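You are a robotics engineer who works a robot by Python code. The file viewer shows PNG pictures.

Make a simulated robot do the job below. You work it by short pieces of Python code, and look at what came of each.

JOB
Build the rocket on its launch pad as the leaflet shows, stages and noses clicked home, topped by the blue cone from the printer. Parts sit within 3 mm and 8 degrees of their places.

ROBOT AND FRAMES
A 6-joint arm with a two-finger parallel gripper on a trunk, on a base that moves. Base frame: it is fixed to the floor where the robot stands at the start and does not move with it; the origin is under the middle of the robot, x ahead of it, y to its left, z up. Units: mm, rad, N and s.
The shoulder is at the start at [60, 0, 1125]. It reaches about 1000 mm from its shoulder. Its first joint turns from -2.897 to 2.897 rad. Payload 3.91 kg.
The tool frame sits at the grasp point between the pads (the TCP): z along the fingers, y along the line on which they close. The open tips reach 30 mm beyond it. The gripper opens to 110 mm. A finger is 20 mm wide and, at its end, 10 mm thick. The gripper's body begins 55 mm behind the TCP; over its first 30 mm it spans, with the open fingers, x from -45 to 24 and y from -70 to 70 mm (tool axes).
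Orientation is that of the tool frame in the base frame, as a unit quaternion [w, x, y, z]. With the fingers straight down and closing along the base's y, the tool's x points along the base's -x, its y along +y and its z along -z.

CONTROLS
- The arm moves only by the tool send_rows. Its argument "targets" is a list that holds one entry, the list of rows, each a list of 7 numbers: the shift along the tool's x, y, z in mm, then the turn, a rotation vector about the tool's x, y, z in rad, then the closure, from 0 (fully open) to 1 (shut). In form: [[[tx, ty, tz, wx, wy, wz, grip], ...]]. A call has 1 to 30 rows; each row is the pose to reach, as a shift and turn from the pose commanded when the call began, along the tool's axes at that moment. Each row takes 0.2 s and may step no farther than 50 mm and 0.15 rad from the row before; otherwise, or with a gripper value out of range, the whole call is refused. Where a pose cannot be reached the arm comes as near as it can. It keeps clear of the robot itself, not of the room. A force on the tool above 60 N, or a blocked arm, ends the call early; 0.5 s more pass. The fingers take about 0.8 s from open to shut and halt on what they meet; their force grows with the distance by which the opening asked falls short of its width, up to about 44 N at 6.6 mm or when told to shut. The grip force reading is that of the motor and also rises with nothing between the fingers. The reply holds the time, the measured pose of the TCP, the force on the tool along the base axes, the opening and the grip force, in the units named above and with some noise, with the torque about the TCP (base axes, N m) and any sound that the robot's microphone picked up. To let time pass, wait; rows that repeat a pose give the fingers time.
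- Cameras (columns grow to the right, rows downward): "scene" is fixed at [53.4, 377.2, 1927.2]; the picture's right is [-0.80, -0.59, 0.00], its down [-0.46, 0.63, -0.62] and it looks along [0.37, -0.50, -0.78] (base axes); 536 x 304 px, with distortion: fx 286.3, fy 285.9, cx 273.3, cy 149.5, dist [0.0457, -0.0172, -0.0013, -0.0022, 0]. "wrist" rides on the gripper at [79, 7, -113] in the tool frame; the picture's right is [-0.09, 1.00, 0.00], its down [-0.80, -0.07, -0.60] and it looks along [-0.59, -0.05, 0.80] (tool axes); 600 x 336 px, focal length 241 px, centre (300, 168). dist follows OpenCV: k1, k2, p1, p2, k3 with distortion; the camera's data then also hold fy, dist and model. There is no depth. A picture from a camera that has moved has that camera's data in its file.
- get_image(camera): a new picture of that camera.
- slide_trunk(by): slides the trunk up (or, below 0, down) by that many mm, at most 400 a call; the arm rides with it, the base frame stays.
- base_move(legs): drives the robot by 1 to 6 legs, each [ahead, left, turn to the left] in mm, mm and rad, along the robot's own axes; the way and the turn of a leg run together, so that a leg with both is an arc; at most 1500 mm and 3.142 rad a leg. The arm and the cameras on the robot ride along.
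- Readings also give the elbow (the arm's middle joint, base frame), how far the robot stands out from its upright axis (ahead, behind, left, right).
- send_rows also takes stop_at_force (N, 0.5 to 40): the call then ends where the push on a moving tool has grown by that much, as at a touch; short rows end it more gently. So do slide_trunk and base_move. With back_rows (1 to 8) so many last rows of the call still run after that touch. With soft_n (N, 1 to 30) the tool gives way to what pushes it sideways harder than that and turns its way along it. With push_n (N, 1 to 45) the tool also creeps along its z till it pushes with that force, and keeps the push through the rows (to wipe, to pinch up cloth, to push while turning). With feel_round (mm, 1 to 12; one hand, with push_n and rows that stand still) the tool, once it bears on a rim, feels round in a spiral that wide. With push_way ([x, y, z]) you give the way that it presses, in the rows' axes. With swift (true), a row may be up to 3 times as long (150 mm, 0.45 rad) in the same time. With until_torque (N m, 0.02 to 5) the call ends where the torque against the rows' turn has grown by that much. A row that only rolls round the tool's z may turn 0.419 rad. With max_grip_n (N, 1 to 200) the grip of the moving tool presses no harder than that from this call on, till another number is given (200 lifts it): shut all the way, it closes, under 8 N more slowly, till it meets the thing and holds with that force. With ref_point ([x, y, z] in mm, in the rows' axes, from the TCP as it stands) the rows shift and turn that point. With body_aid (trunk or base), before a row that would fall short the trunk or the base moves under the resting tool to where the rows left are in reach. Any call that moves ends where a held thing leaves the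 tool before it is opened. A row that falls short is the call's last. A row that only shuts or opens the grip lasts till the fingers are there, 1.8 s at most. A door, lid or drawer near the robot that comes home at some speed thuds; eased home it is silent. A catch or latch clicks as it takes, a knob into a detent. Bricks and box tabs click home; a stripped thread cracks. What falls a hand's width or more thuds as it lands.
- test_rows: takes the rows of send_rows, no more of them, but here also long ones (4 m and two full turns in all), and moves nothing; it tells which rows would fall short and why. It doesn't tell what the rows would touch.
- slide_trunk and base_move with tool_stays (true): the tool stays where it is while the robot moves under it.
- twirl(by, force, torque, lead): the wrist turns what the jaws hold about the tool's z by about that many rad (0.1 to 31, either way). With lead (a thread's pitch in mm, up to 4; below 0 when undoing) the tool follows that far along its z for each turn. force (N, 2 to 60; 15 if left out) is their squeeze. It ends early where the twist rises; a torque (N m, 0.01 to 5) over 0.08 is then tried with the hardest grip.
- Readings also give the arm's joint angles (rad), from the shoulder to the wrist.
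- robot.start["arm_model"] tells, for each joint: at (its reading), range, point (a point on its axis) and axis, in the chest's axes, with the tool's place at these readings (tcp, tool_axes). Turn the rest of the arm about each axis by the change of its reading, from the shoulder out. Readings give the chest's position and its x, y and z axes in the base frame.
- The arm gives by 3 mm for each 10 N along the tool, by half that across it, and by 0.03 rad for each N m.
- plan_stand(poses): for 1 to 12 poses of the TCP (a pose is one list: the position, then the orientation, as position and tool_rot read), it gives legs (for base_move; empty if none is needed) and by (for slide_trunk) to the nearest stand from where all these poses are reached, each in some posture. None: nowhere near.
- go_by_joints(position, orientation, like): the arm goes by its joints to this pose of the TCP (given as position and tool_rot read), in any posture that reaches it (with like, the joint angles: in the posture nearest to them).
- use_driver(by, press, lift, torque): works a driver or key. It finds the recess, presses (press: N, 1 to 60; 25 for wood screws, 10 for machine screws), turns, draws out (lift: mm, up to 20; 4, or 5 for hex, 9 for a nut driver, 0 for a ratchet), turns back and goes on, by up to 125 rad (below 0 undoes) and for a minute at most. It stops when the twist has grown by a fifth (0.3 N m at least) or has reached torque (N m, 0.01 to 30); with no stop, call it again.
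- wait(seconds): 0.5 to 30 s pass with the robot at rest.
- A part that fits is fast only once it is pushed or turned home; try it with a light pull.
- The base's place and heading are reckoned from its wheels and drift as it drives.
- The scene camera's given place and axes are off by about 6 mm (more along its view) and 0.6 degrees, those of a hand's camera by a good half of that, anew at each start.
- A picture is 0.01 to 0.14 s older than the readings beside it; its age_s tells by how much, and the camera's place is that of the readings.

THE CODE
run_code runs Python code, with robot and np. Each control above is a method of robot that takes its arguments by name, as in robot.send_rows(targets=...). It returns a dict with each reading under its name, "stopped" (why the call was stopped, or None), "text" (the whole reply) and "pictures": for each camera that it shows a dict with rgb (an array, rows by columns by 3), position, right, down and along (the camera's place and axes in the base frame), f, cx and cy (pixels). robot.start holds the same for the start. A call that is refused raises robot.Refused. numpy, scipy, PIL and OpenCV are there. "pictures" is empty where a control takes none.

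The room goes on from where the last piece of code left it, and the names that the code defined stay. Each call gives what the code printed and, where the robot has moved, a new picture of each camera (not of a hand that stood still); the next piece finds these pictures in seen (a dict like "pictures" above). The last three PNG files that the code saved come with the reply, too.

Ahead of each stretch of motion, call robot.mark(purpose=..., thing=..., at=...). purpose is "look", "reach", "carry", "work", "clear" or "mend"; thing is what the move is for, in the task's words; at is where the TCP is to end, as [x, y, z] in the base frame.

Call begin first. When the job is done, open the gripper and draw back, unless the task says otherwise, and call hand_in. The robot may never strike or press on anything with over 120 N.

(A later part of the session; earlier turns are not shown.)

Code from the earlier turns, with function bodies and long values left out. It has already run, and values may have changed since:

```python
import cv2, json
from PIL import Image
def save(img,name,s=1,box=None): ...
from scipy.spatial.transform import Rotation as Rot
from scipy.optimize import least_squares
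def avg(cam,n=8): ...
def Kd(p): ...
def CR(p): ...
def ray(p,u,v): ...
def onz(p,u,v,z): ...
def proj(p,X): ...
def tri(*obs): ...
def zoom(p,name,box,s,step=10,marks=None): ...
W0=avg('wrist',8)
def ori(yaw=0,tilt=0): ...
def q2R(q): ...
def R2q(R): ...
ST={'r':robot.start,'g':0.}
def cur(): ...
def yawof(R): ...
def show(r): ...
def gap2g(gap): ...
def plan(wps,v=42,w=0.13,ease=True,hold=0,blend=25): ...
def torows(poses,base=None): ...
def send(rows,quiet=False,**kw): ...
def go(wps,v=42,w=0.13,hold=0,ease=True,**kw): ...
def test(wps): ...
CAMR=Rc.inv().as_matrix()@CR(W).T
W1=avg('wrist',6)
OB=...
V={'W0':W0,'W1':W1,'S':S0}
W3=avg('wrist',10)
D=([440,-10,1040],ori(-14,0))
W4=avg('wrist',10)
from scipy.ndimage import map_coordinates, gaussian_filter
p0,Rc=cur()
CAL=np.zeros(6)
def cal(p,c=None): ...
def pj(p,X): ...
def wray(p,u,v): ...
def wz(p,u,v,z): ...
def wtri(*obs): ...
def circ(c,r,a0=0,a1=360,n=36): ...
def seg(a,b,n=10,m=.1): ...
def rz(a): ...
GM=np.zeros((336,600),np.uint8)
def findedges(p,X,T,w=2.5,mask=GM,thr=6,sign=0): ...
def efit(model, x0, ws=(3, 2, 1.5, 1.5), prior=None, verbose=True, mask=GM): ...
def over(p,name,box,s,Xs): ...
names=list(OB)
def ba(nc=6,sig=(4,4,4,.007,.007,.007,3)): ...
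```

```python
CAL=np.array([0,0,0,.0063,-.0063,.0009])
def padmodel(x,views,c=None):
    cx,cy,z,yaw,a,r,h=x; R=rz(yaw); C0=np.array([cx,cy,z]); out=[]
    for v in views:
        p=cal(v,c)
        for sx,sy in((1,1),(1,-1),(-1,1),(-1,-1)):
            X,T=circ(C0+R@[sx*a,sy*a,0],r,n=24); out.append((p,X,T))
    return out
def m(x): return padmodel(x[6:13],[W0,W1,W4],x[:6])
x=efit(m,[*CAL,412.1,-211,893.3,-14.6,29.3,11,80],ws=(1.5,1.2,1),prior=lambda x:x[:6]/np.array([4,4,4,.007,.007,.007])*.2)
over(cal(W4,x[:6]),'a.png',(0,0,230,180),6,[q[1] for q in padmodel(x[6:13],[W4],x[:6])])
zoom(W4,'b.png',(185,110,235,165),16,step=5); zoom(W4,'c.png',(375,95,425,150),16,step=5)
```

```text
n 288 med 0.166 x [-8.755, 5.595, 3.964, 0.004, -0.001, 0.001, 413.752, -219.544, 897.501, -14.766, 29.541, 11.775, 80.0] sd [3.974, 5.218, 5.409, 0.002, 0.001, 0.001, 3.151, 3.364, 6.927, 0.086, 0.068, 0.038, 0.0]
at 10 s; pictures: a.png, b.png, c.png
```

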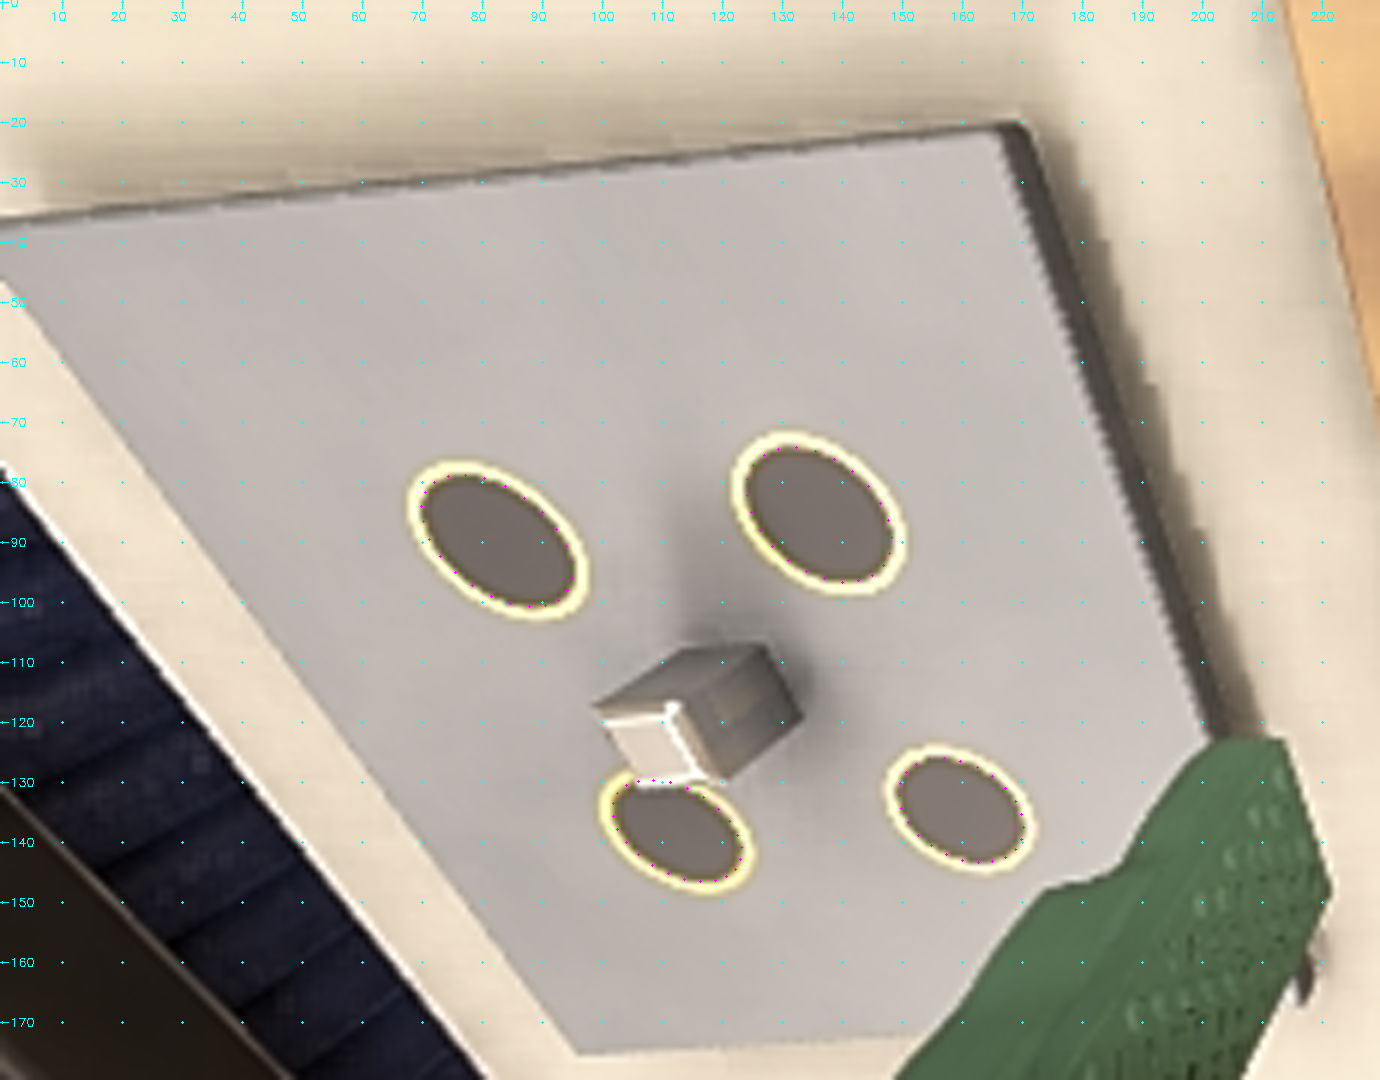

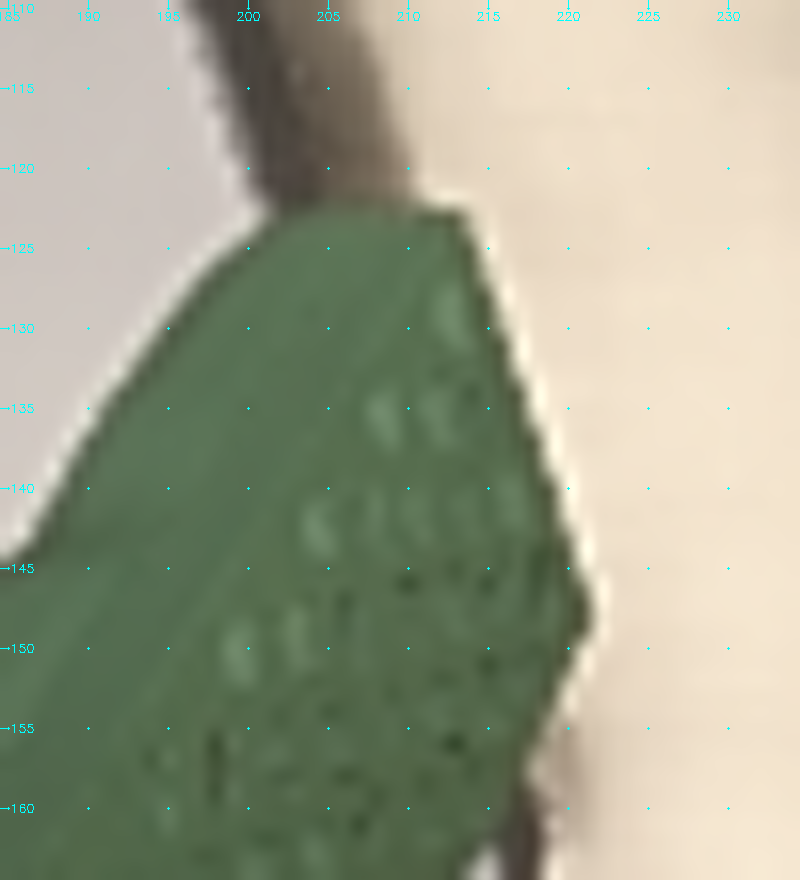

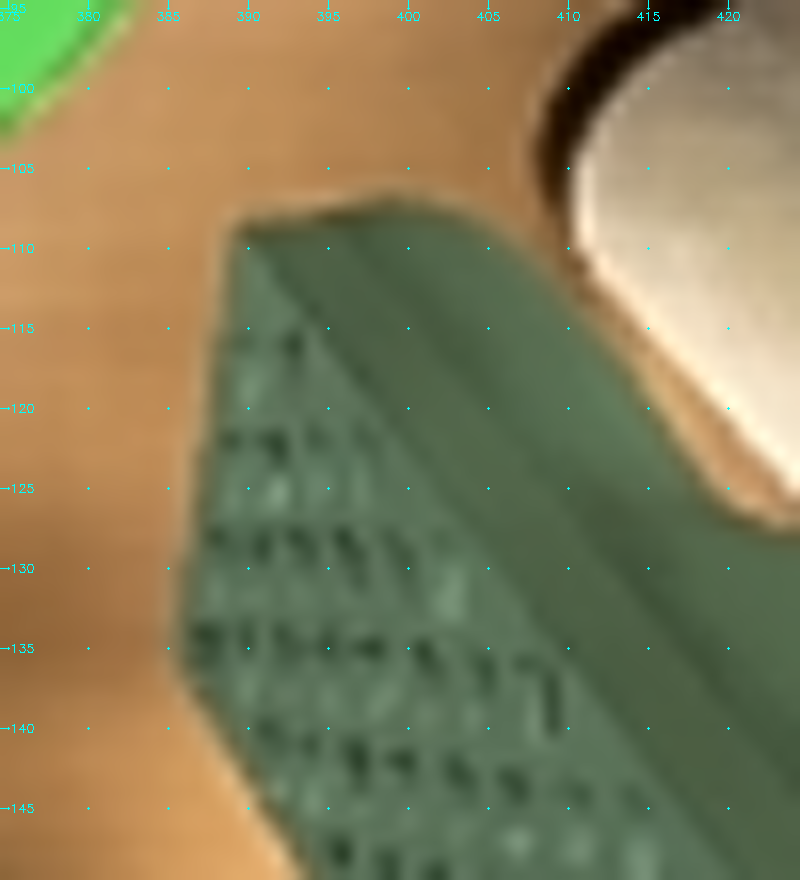

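```python
CAMP=np.array([77.7,7.5,-112.9]); CAMR=Rot.from_matrix([CAMR,Rc.inv().as_matrix()@CR(W4).T,np.array([[-0.0892, 0.996, 0.0003], [-0.8008, -0.0715, -0.5947], [-0.5922, -0.0533, 0.804]]).T]).mean().as_matrix()
TV=dict(W4); TV['position']=CAMP; TV['right'],TV['down'],TV['along']=CAMR.T
FP=np.array([(10,-55,30),(-10,-55,30),(10,55,30),(-10,55,30)],float); FU=np.array([(213.3,122.6),(221.6,147.8),(389.1,108.4),(385.6,136.2)])
print(pj(cal(TV),FP)-FU)
s=least_squares(lambda t:(pj(cal(TV,np.r_[t,CAL[3:]]),FP)-FU).ravel(),np.zeros(3)); print(s.x,s.fun,cal(TV,np.r_[s.x,CAL[3:]])['position'])
s=least_squares(lambda t:(pj(cal(TV,np.r_[t[:3],CAL[3:]]),FP*[t[3],1,1])-FU).ravel(),[0,0,0,1]); print(s.x,s.fun,cal(TV,np.r_[s.x[:3],CAL[3:]])['position'])
```

```text
[[-1.36  3.01]
 [-1.07  3.43]
 [-6.73  3.45]
 [-6.76  3.08]]
[-2.54  1.38  4.88] [-0.1  -0.45  0.35  0.97  0.2  -0.59 -0.46  0.17] [  73.93    4.62 -109.8 ]
[-2.53  1.39  5.09  0.96] [-0.03  0.08  0.07  0.41  0.22 -0.03 -0.27 -0.45] [  73.79    4.61 -109.64]
at 10 s; pictures: none, as the robot has not moved
```

```python
def ba2(show=True):
    X0=np.concatenate([wtri(*[(V[n],*uv) for n,uv in OB[k].items() if n!='S'])[0] for k in names])
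    def res(x):
        c=x[:6];X=x[6:].reshape(-1,3);r=[]
        for k,P in zip(names,X):
            for n,uv in OB[k].items():
                if n!='S': r+=list((pj(cal(V[n],c),P)[0]-uv)/.3)
        return np.r_[r,(pj(cal(TV,c),FP*[.96,1,1])-FU).ravel()/.3,c/np.array((4,4,6,.007,.007,.007))]
    s=least_squares(res,np.r_[CAL,X0],x_scale='jac')
    print('cal',s.x[:6].round(4).tolist(),'rms px',np.sqrt(np.mean(s.fun[:-6]**2))*.3)
    if show:
        for k,P in zip(names,s.x[6:].reshape(-1,3)): print(k,P)
    return s.x[:6]
CAL=ba2()
print(cal(TV)['position'])
ZB=882.5
# block: spigot top, collar, top face
def m(x):
    cx,cy,z1,r1=x
    return [(cal(v),*circ([cx,cy,z1],r1)) for v in(W1,W4)]
c=wtri((W1,319.7,90.7),(W4,565.5,58.5))[0]
x=efit(m,[*c,13],ws=(2,1.5,1))
def topview(p,c,z,half=40,s=12,name=None):
    q=cal(p); g=(np.arange(2*half*s)+.5)/s-half
    X=np.stack(np.broadcast_arrays(c[0]-g[:,None],c[1]-g[None,:],z),-1).reshape(-1,3)
    uv=pj(q,X).reshape(len(g),len(g),2).astype(np.float32)
    im=cv2.remap(p['rgb'],uv[...,0],uv[...,1],cv2.INTER_CUBIC)
    for k in range(-(half//10)*10,half+1,10):
        for l in range(-(half//10)*10,half+1,10): cv2.circle(im,(int((k+half)*s),int((l+half)*s)),2 if k==l==0 else 1,(0,255,255),-1)
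    if name: Image.fromarray(im).save(name)
    return im
print(wtri((W1,311,63.8),(W4,519,40)),wtri((W1,327,65),(W4,546,18)))
Image.fromarray(np.hstack([topview(W1,x,x[2]-18,36,10),topview(W4,x,x[2]-18,36,10)])).save('a.png')
BLK=x
```

```text
cal [-2.0462, 1.6088, 5.0988, 0.0049, -0.0037, 0.002] rms px 0.13955940410079054
pad_nl [ 354.42 -111.83  889.45]
pad_fr [ 475.65 -318.16  890.43]
ring_nr [ 378.38 -233.97  892.84]
ring_nl [ 393.29 -177.94  891.05]
ring_fl [ 450.47 -191.45  893.25]
board_nr [340.08 -57.25 884.72]
board_nl [456.83 384.98 883.75]
spig [475.14 187.03 959.39]
green [454.27  43.59 936.06]
ring_fr [ 435.59 -250.12  891.62]
fin1 [429.49 -67.86 900.2 ]
[  73.57    5.08 -109.76]
n 64 med 0.249 x [475.28, 186.942, 959.352, 12.781] sd [0.141, 0.165, 0.218, 0.069]
(array([458.46, 181.23, 919.64]), [7.93, 7.93]) (array([458.62, 203.75, 913.28]), [0.43, 0.43])
at 10 s; pictures: a.png
```

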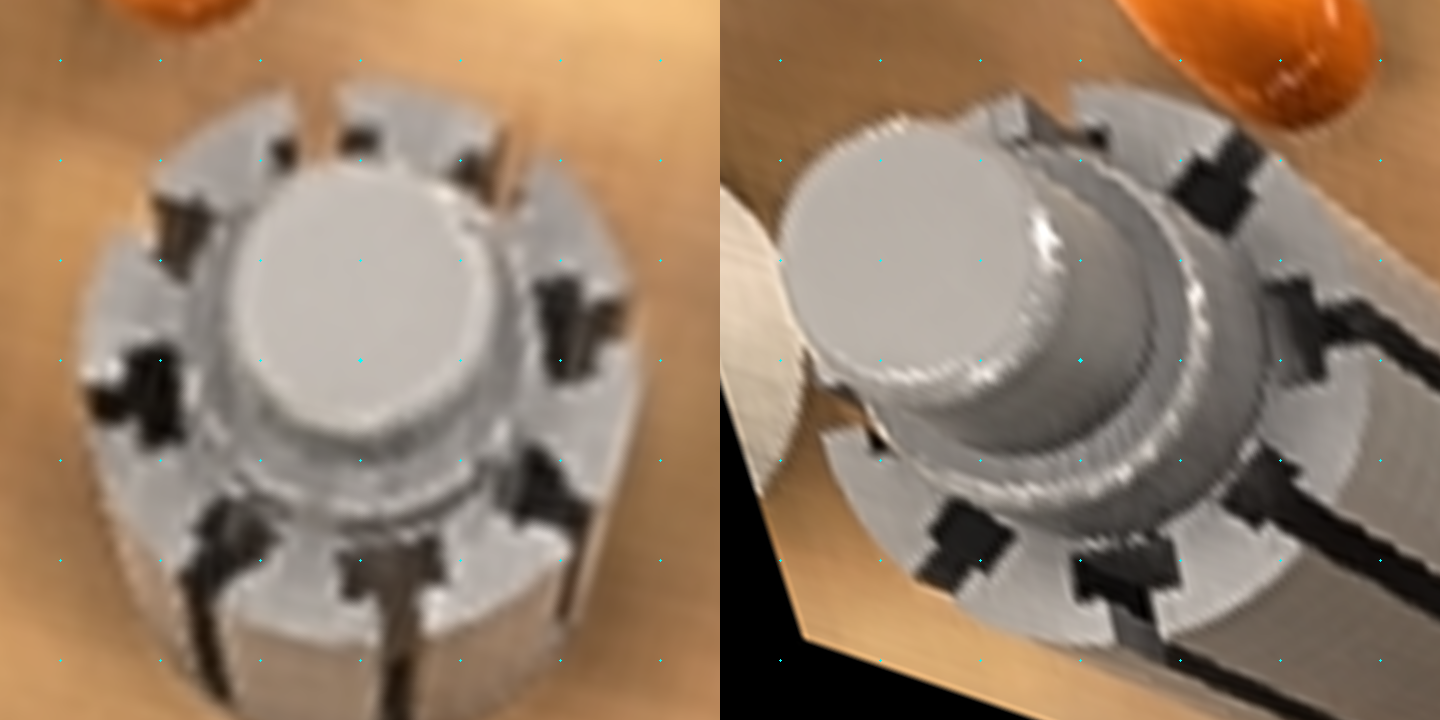

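```python
LOG=[]
def snap(name=None,n=6):
    p=avg('wrist',n); p0,Rc=cur(); LOG.append((p0,Rc,p)); 
    if name: V[name]=p
    return p
def toolpose(p):
    M=CR(p).T; U,_,Vt=np.linalg.svd(M); M=U@Vt; R=M@CAMR.T
    return np.array(p['position'])-R@CAMP,Rot.from_matrix(R)
robot.mark(purpose='reach',thing='grey engine block',at=[475,187,940])
r=go([([475,187,1005],ori(-36),gap2g(78))])
W5=snap('W5'); print(toolpose(W5)[0])
zoom(W5,'a.png',(200,0,420,190),6)
topview(W5,BLK,941.5,36,12,'b.png');
```

```text
t 12.2 p [476.0, 186.7, 1002.2] yaw -36.0 z [-0.002, 0.001, -1.0] F [-0.4, -0.5, 0.8] T [0.0, 0.02, -0.02] gap 77.5 0.1 stop None {}
[ 474.64  186.94 1002.8 ]
at 12 s; pictures: scene, wrist, a.png, b.png
```

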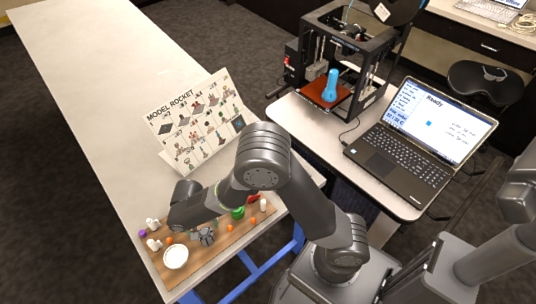

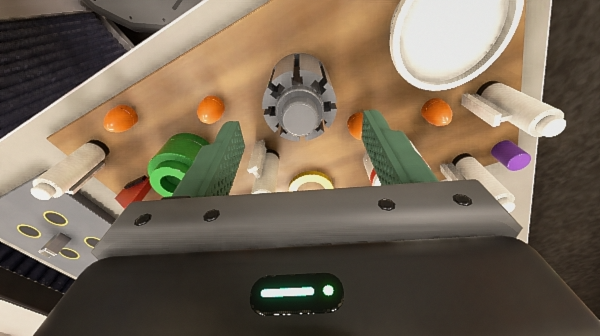

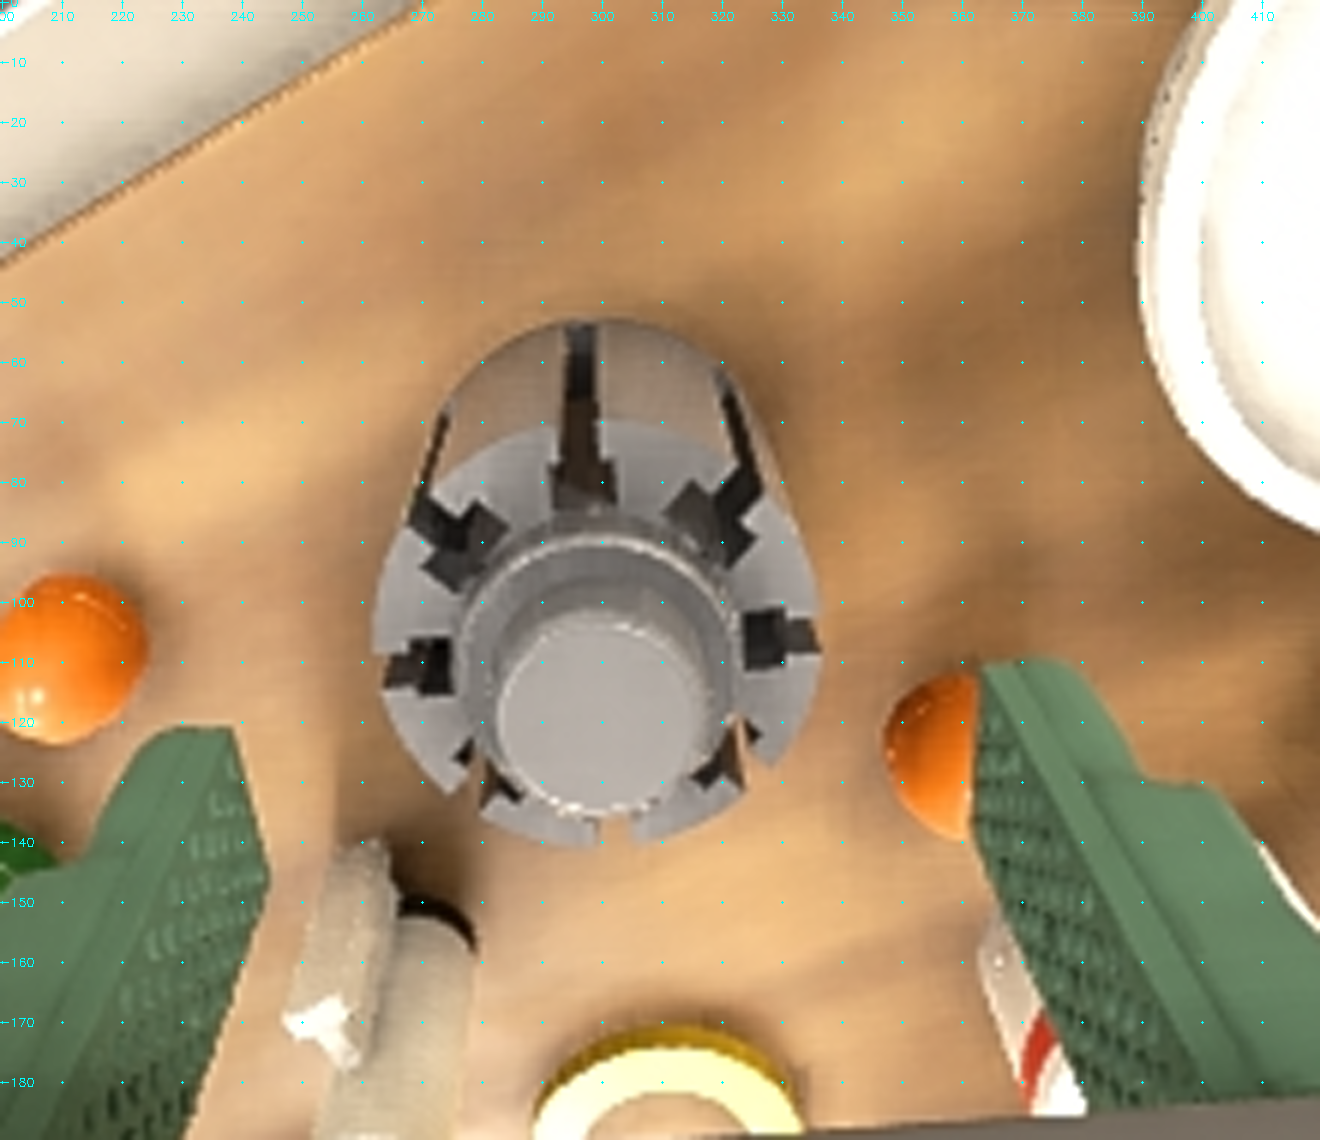

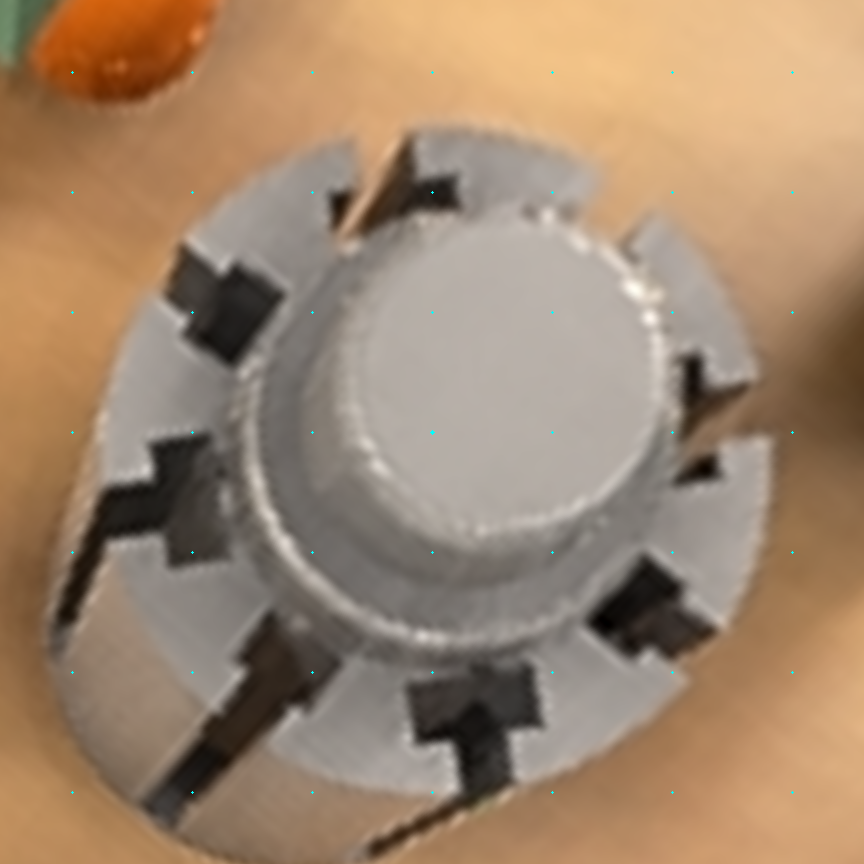

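```python
def blockedges(c,yaw,d,p=None):
    # c: top face centre; d: R, r_in, r_out_n, hw_n, nk_n, r_out_w, hw_w, nk_w
    Rr,ri,ron,hn,kn,row,hw,kw=d; Xs=[];Ts=[]
    for k in range(8):
        M=rz(yaw+45*k); ro,h,nk=(ron,hn,kn) if k%2==0 else (row,hw,kw)
        L=[]
        for s in(1,-1):
            L.append(seg([ri+1,s*h,0],[ro,s*h,0],3,.25)); 
            if k%2: L.append(seg([ro,s*nk,0],[ro,s*h,0],1,.5))
            L.append(seg([ro,s*nk,0],[Rr,s*nk,0],2,.35))
        L.append(circ([0,0,0],Rr,10,35,5))
        for X,T in L: Xs.append(X@M.T+c);Ts.append(T@M.T)
    return np.concatenate(Xs),np.concatenate(Ts)
def visible(p,X,cyls):
    o=np.array(p['position']); ok=np.ones(len(X),bool)
    for cx,cy,r,z0,z1 in cyls:
        for z in np.linspace(z0,z1,8):
            t=(z-o[2])/(X[:,2]-o[2]); Q=o+(X-o)*t[:,None]
            ok&=~((t<1)&(np.hypot(Q[:,0]-cx,Q[:,1]-cy)<r))
    return ok
D0=np.array([27.8,18,23.4,3.6,2.4,23.8,5.4,2.2])
def blockvis(v,c,yaw):
    X,T=blockedges(np.array(c),yaw,D0); return visible(cal(v),X,[(c[0],c[1],18.5,c[2]+.1,c[2]+6),(c[0],c[1],14.5,c[2]+6,c[2]+18)])
BV={}
for n,c0 in(('W1',[475.3,187,941.5]),('W4',[475.3,187,941.5]),('W5',[473,186.7,941.5])):
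    ok=blockvis(V[n],c0,-36); BV[n]=ok
    def m(x):
        X,T=blockedges(np.array([x[0],x[1],941.5]),x[2],D0*x[3]); return [(cal(V[n]),X[ok],T[ok])]
    x=efit(m,[c0[0],c0[1],-36,1],ws=(1.5,1.2,1))
over(cal(W5),'a.png',(250,50,350,150),12,[m(x)[0][1]])
for n in('W0','W1','W4','W5'):
    def m(x): return padmodel([x[0],x[1],892,x[2],29.4*x[3],11.75*x[3],80],[V[n]])
    print(n,end=' ');x=efit(m,[414.4,-213.4,-14.7,1],ws=(2,1.5,1))
over(cal(W5),'b.png',(0,120,160,300),7,[q[1] for q in m(x)])
```

```text
n 122 med 0.113 x [474.898, 187.02, -35.761, 1.007] sd [0.034, 0.033, 0.073, 0.001]
n 94 med 0.14 x [474.65, 185.674, -35.6, 1.005] sd [0.033, 0.03, 0.071, 0.001]
n 112 med 0.101 x [472.888, 186.677, -35.872, 1.004] sd [0.018, 0.018, 0.042, 0.001]
W0 n 89 med 0.262 x [415.061, -213.742, -14.741, 1.0] sd [0.223, 0.226, 0.291, 0.004]
W1 n 96 med 0.121 x [414.896, -214.086, -14.667, 1.011] sd [0.045, 0.056, 0.066, 0.001]
W4 n 94 med 0.133 x [414.956, -213.898, -14.616, 1.012] sd [0.04, 0.045, 0.056, 0.001]
W5 n 79 med 0.133 x [412.457, -215.769, -14.675, 1.015] sd [0.061, 0.094, 0.096, 0.002]
at 12 s; pictures: a.png, b.png
```

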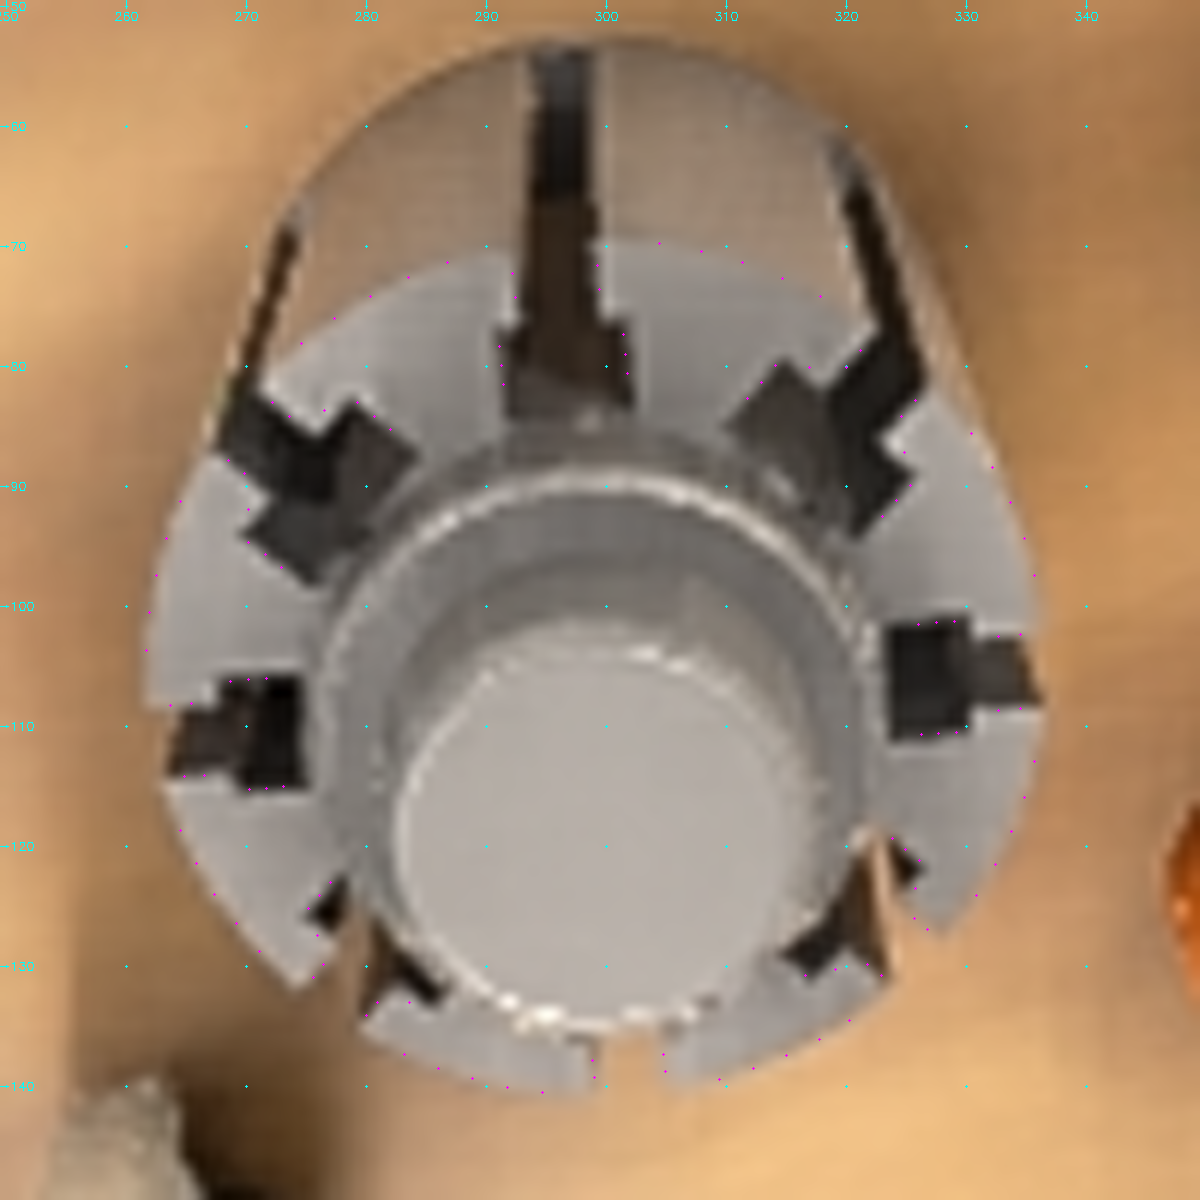

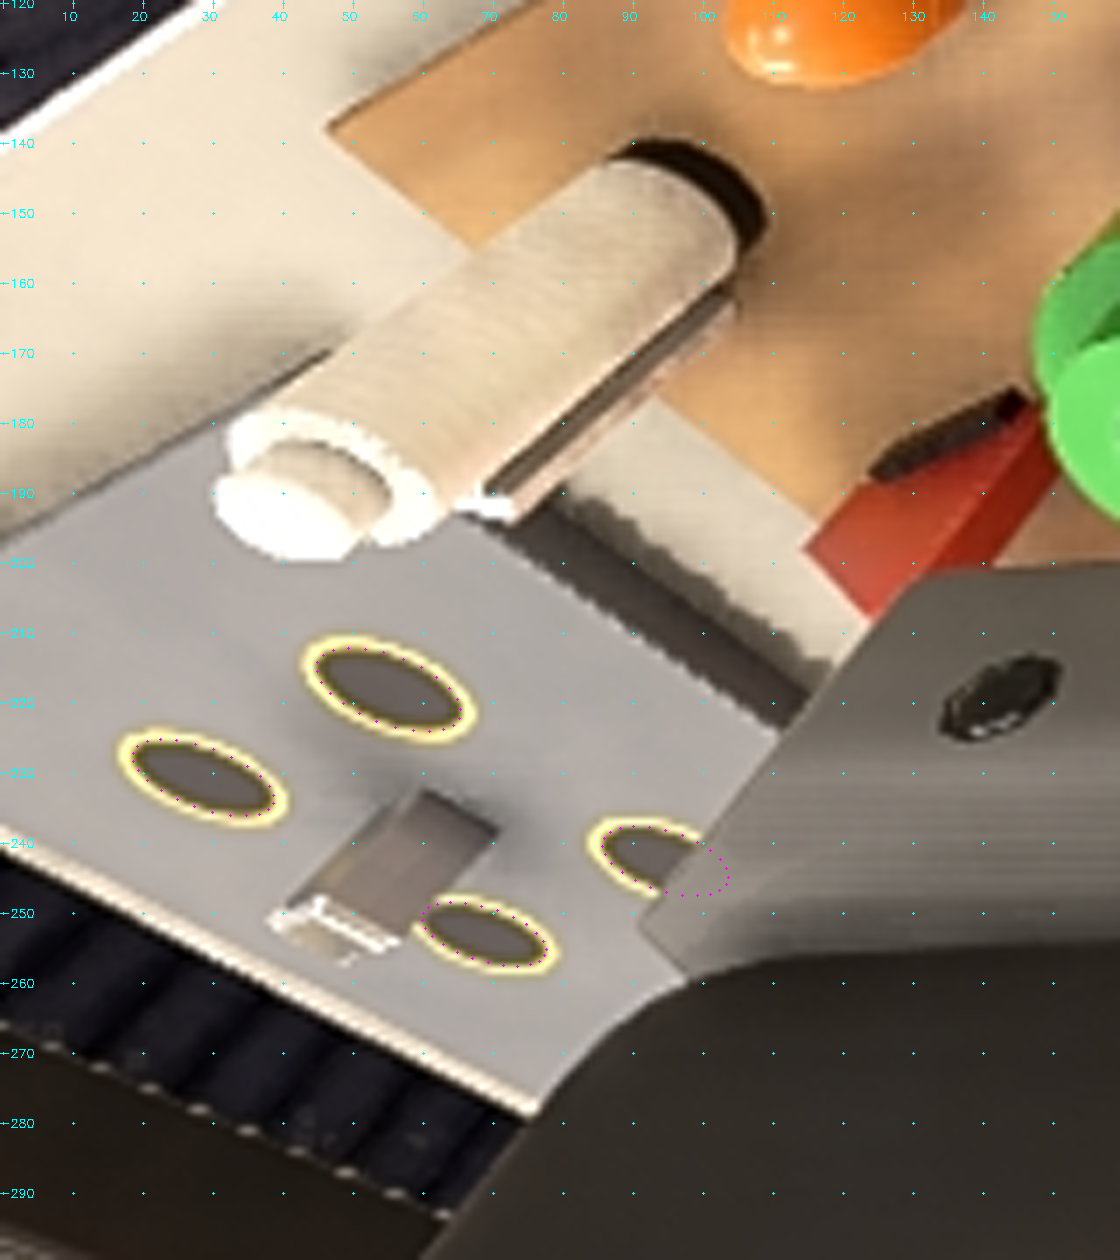

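```python
print(W5['position'],seen['wrist']['position'],ST['r']['position'],ST['r']['joint angles'],ST['r']['chest position'])
for i in range(2):
    r=robot.wait(seconds=0.5); p=robot.get_image(camera='wrist')['pictures']['wrist']
    print(p['position'],toolpose(p)[0],r['position'],r['tool_rot'],r['joint angles'],r['chest position'],np.round(p['along'],4).tolist(), np.round(p['right'],4).tolist())
    ST['r']=r
print(cv2.phaseCorrelate(W5['rgb'][:110,150:450].mean(2),p['rgb'][:110,150:450].mean(2)))
```

```text
[ 416.6  238.7 1115.9] [ 416.6  238.7 1115.9] [476.0, 186.7, 1002.2] [-0.565, 0.665, 0.0, 1.672, 0.002, 0.806, 1.192] [1.1, 1.0, 1124.5]
[ 416.7  238.7 1115.9] [ 474.71  186.93 1002.79] [476.0, 186.7, 1002.2] [-0.001, 0.309, 0.951, 0.0] [-0.565, 0.665, 0.0, 1.672, 0.002, 0.806, 1.192] [1.2, 1.0, 1124.5] [0.4452, -0.3913, -0.8054] [0.6571, 0.7539, -0.003]
[ 416.7  238.7 1115.9] [ 474.72  186.93 1002.79] [476.1, 186.8, 1002.2] [-0.001, 0.309, 0.951, 0.0] [-0.565, 0.665, 0.0, 1.672, 0.002, 0.806, 1.192] [1.2, 1.0, 1124.5] [0.4453, -0.3913, -0.8054] [0.6571, 0.7539, -0.003]
((0.0527360746062584, 0.008646513848724169), 0.9815256491847472)
at 13 s; pictures: scene, wrist
```

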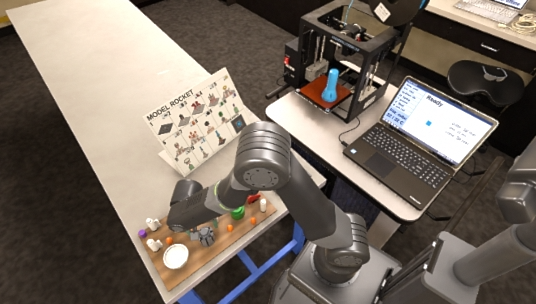

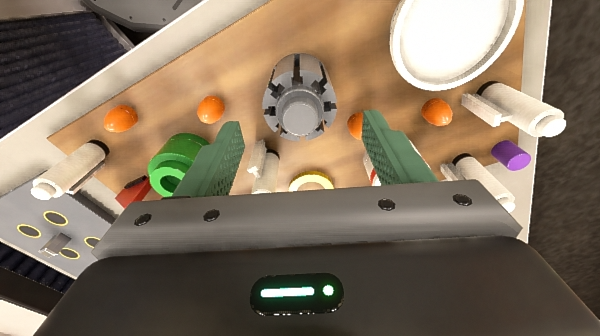

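```python
RD={'W0':(robot.start['position'],robot.start['tool_rot']),'W1':([440.9,170.8,1150.3],[-0.003,0.085,0.996,0.0]),'W4':([439.5,-9.2,1041.2],None),'W5':([476.0,186.7,1002.2],[-0.001,0.309,0.951,0.0])}
def fromread(n):
    p=dict(V[n]); t,R=toolpose(p); p['position']=p['position']+np.array(RD[n][0])-t; return p
def boardedges(b):
    x,y,z,yaw,L,Wd=b; M=rz(yaw); c=[np.array([x,y,z])+M@q for q in([0,0,0],[0,L,0],[Wd,L,0],[Wd,0,0])]; return c
def padcorners(c,yaw,h): return [np.array(c)+rz(yaw)@q for q in([-h,-h,0],[-h,h,0],[h,h,0],[h,-h,0])]
print(wz(W3,287.3,20,883),wz(W1,457.8,21.6,884),wz(W1,115.6,20.8,884),wz(W5,46.3,138,884),wz(W1,215,170.3,884))
def big(x,VV,noise):
    c=x[:6]; pad=x[6:12]; blk=x[12:17]; brd=x[17:23]; out=[]
    for i,(n,v) in enumerate(VV.items()):
        p=cal(v,c)
        if noise: p['position']=p['position']+x[23+3*i:26+3*i]
        if n!='W3':
            for sx,sy in((1,1),(1,-1),(-1,1),(-1,-1)): out.append((p,*circ(pad[:3]+rz(pad[3])@[sx*pad[4],sy*pad[4],0],pad[5],n=12)))
        if n in BV:
            X,T=blockedges(blk[:3],blk[3],D0*blk[4]); out.append((p,X[BV[n]][::2],T[BV[n]][::2]))
        k=boardedges(brd)
        if n in('W1','W4','W3'): out.append((p,*seg(k[0],k[3],12,.03)))
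        if n in('W1','W0','W5'): out.append((p,*seg(k[1],k[2],12,.03)))
        if n in('W1','W3'): out.append((p,*seg(k[2],k[3],16,.03)))
    return out
x0=np.r_[CAL,414.5,-214,892,-14.7,29.7,11.9,474.3,186.6,941.5,-35.8,1.005,340,-57.2,884,-14.75,457,240]
over(cal(W1),'a.png',(0,0,480,190),3,[q[1] for q in big(x0,{'W1':W1},False)])
over(cal(W3),'b.png',(250,0,600,100),4,[q[1] for q in big(x0,{'W3':W3},False)])
```

```text
[ 580.09 -121.81  883.  ] [456.79 384.87 884.  ] [340.03 -57.95 884.  ] [337.5  -58.83 884.  ] [602.9  -43.18 884.  ]
at 13 s; pictures: a.png, b.png
```

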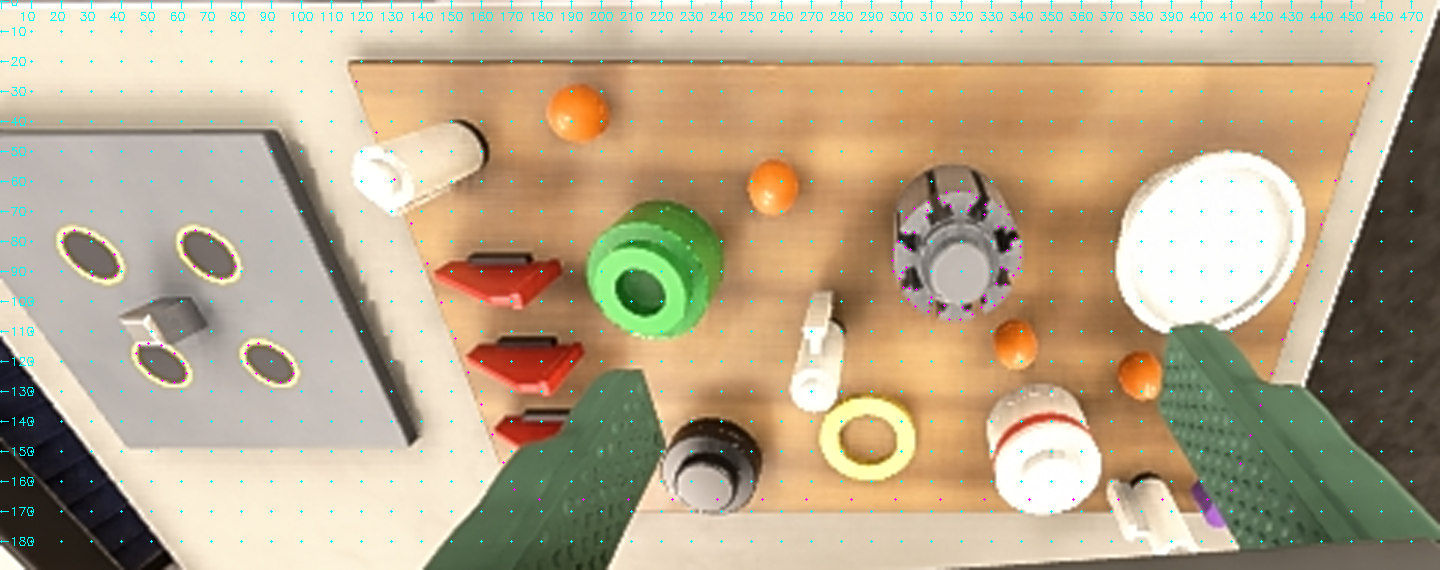

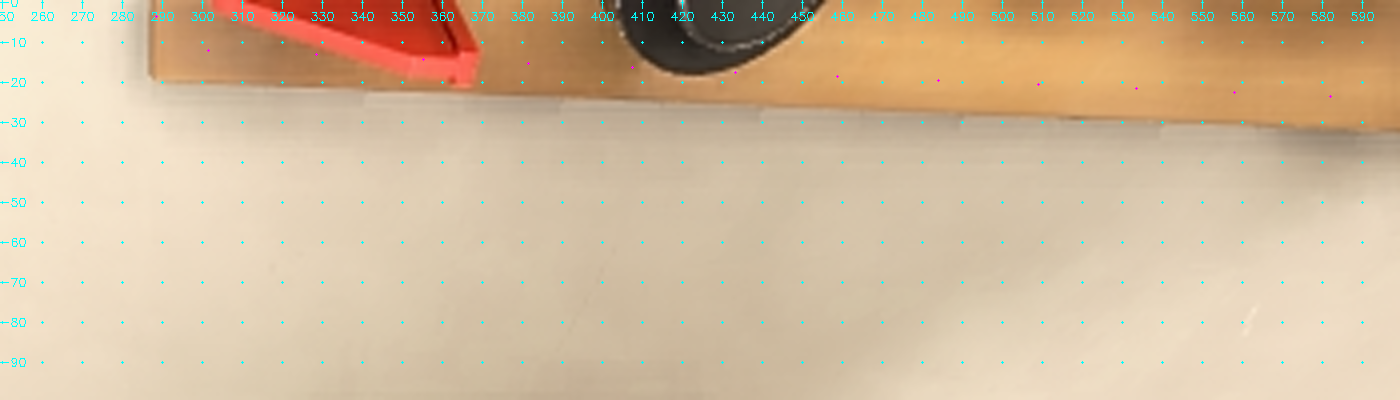

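```python
x0[22]=249; x0[21]=458; x0[18]=-57.8
RD['W3']=([572.9,-111.0,1084.8],None)
sig=np.array((4,4,6,.007,.007,.007))
def pri(x): return np.r_[(pj(cal(TV,x[:6]),FP*[.96,1,1])-FU).ravel()*.7,x[:6]/sig*.2,x[23:]/.7*.4]
ns=['W0','W1','W3','W4','W5']
for nm,VV in(('given',{n:V[n] for n in ns}),('read',{n:fromread(n) for n in ns})):
    for noise in(False,True):
        print(nm,noise); x=efit(lambda x:big(x,VV,noise),np.r_[x0,np.zeros(15 if noise else 0)],ws=(2.5,1.5,1.2),prior=pri,verbose=False)
        r_=np.concatenate([((pj(m[0],m[1])-e)*n).sum(1)[ok] for m in big(x,VV,noise) for e,n,ok in[findedges(*m,1.2)]])
        print(np.median(abs(r_)).round(3),x[:3],x[3:6]*1000,x[6:23],x[23:].reshape(-1,3).round(1).tolist())
print([(np.array(RD[n][0])-toolpose(V[n])[0]).round(1).tolist() for n in ns])
```

```text
given False
0.175 [-0.25  2.75 -0.35] [ 1.67 -4.54  5.44] [ 412.93 -210.87  897.59  -14.36   29.71   11.79  472.42  189.51  944.86  -35.56    1.01 -560.78  182.75  900.71  -14.54  446.99 1170.8 ] []
given True
0.152 [-2.12  1.78  5.06] [ 3.81 -4.42  3.38] [ 414.48 -211.92  893.85  -14.55   29.58   11.73  474.45  186.65  940.71  -35.68    1.01  725.84 -160.14  890.62  -14.61  455.04 -153.84] [[-0.0, -0.1, 0.5], [-0.3, -0.4, -0.5], [0.0, 0.0, 0.0], [-0.2, 0.3, -0.1], [1.3, 0.2, 0.1]]
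read False
0.187 [-1.79  2.57  3.51] [-1.73 -2.17  0.27] [ 411.93 -214.86  891.43  -14.61   29.9    11.86  473.41  187.32  942.06  -35.93    1.    103.87    3.38  886.03  -14.86  458.66  490.71] []
read True
0.147 [-2.07  1.61  5.06] [ 4.83 -3.81  1.53] [    413.97    -212.25     893.42     -14.69      29.61      11.74     474.63     186.63     940.63     -35.78       1.01  145099.27  -38164.3
     885.17     -14.77     420.78 -149441.65] [[0.1, 0.0, 0.3], [-1.0, -0.4, -0.7], [0.0, 0.0, 0.0], [0.3, -0.0, -0.2], [0.1, 0.4, 0.5]]
[[0.1, -0.4, -0.4], [0.5, -0.1, 0.3], [0.9, -0.4, 1.8], [-0.9, 0.2, 0.2], [1.4, -0.2, -0.6]]
at 13 s; pictures: none, as the robot has not moved
```

```python
CAL=np.array([-2.1,1.7,5.06,.0045,-.004,.002])
for n in ns: V[n]=fromread(n)
W0,W1,W3,W4,W5=[V[n] for n in ns]
def snap(name=None,n=6):
    p=avg('wrist',n); p0,Rc=cur(); t,R=toolpose(p); LOG.append((p0-t,Rc,dict(p))); p['position']=p['position']+p0-t; p['tcp']=p0; p['R']=R
    if name: V[name]=p
    return p
def fitblock(v,c,yaw,freez=False,ws=(2,1.5,1),extra=None,mask=GM):
    ok=blockvis(v,c,yaw)
    if extra is not None: ok&=extra(blockedges(np.array(c),yaw,D0)[0])
    def m(x):
        X,T=blockedges(np.array([x[0],x[1],x[3] if freez else c[2]]),x[2],D0*1.007); return [(cal(v),X[ok],T[ok])]
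    x=efit(m,[c[0],c[1],yaw,c[2]],ws=ws,mask=mask); return x,m(x)[0][1]
b,_=fitblock(W5,[474.4,186.6,940.8],-35.8)
def grip(g,**kw):
    return send([[0,0,0,0,0,0,g]],**kw)
r=go([([b[0],b[1],938],ori(b[2]))],v=30)
r=grip(1.0)
W6=snap('W6')
b2,X=fitblock(W6,[b[0],b[1],940.8],b[2],True)
over(cal(W6),'a.png',(220,60,380,200),8,[X])
```

```text
n 112 med 0.12 x [474.297, 186.418, -35.854, 940.8] sd [0.022, 0.022, 0.05, 0.0]
t 14.4 p [475.0, 186.2, 939.3] yaw -36.0 z [-0.002, 0.001, -1.0] F [0.1, 0.1, 0.1] T [0.01, -0.03, -0.03] gap 77.5 0.0 stop None {}
t 15.6 p [473.5, 186.1, 940.3] yaw -36.0 z [-0.001, 0.003, -1.0] F [-0.8, 0.5, 2.4] T [-0.01, 0.06, 0.01] gap 55.0 43.9 stop None {}
n 86 med 0.165 x [472.825, 186.565, -35.677, 941.859] sd [0.062, 0.058, 0.065, 0.124]
at 16 s; pictures: scene, wrist, a.png
```

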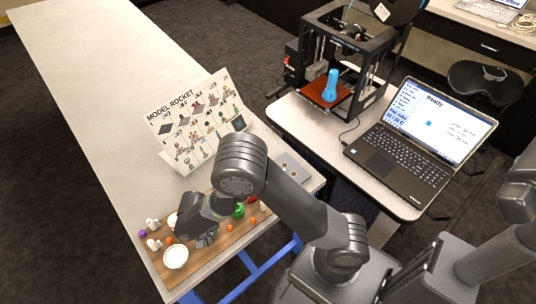

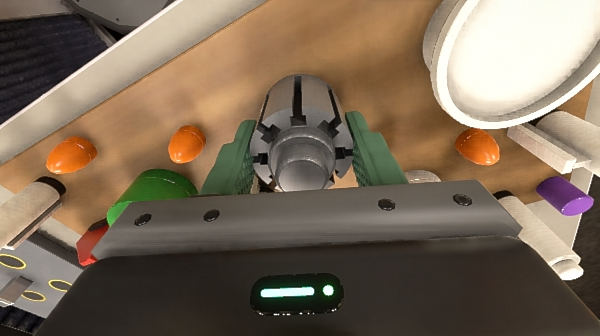

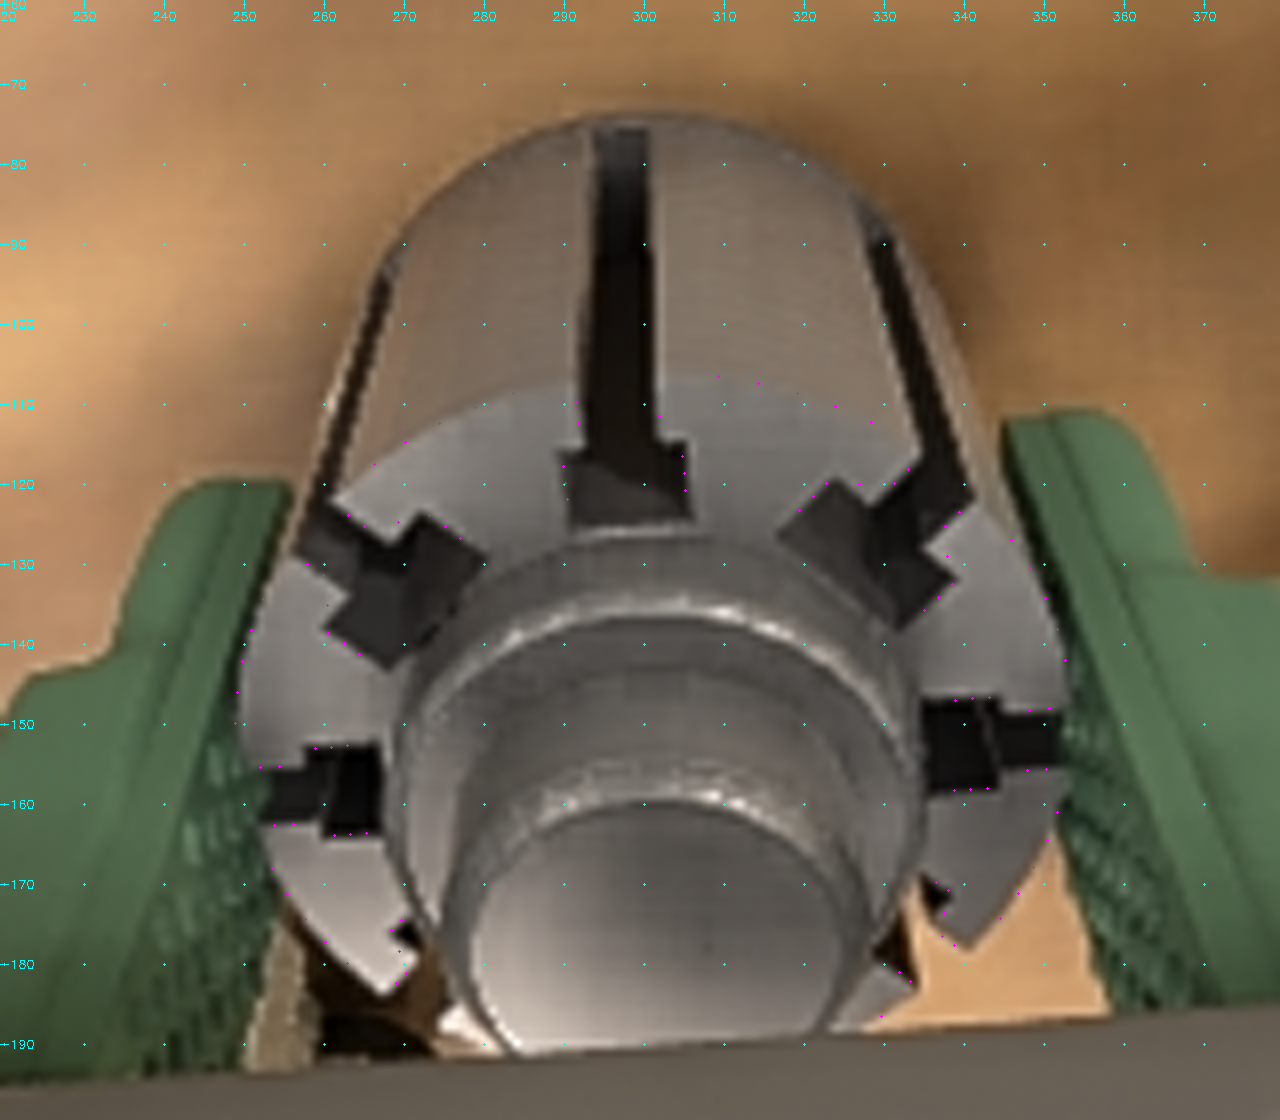

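```python
def intool(v,P): return v['R'].inv().apply(np.array(P)-v['tcp'])
HB=intool(W6,[b2[0],b2[1],b2[3]]); HY=b2[2]-yawof(W6['R']); print(HB,HY)
PAD=np.array([414.2,-212.3,893.3]); PY=-14.68
p0,Rc=cur()
Rt=ori(PY-HY)
robot.mark(purpose='carry',thing='grey engine block',at=[414,-212,950])
r=go([(p0+[0,0,70],),([465,140,1030],),([420,-170,1030],Rt),([414,-212,990],Rt)])
W7=snap('W7')
zoom(W7,'a.png',(150,0,450,200),5)
```

```text
[ 0.82 -0.02 -1.56] 0.0789512394411176
t 19.6 p [416.1, -209.7, 991.2] yaw -14.6 z [0.003, -0.004, -1.0] F [-0.6, 0.2, -0.8] T [0.01, -0.02, 0.0] gap 55.0 43.5 stop None {}
at 20 s; pictures: scene, wrist, a.png
```

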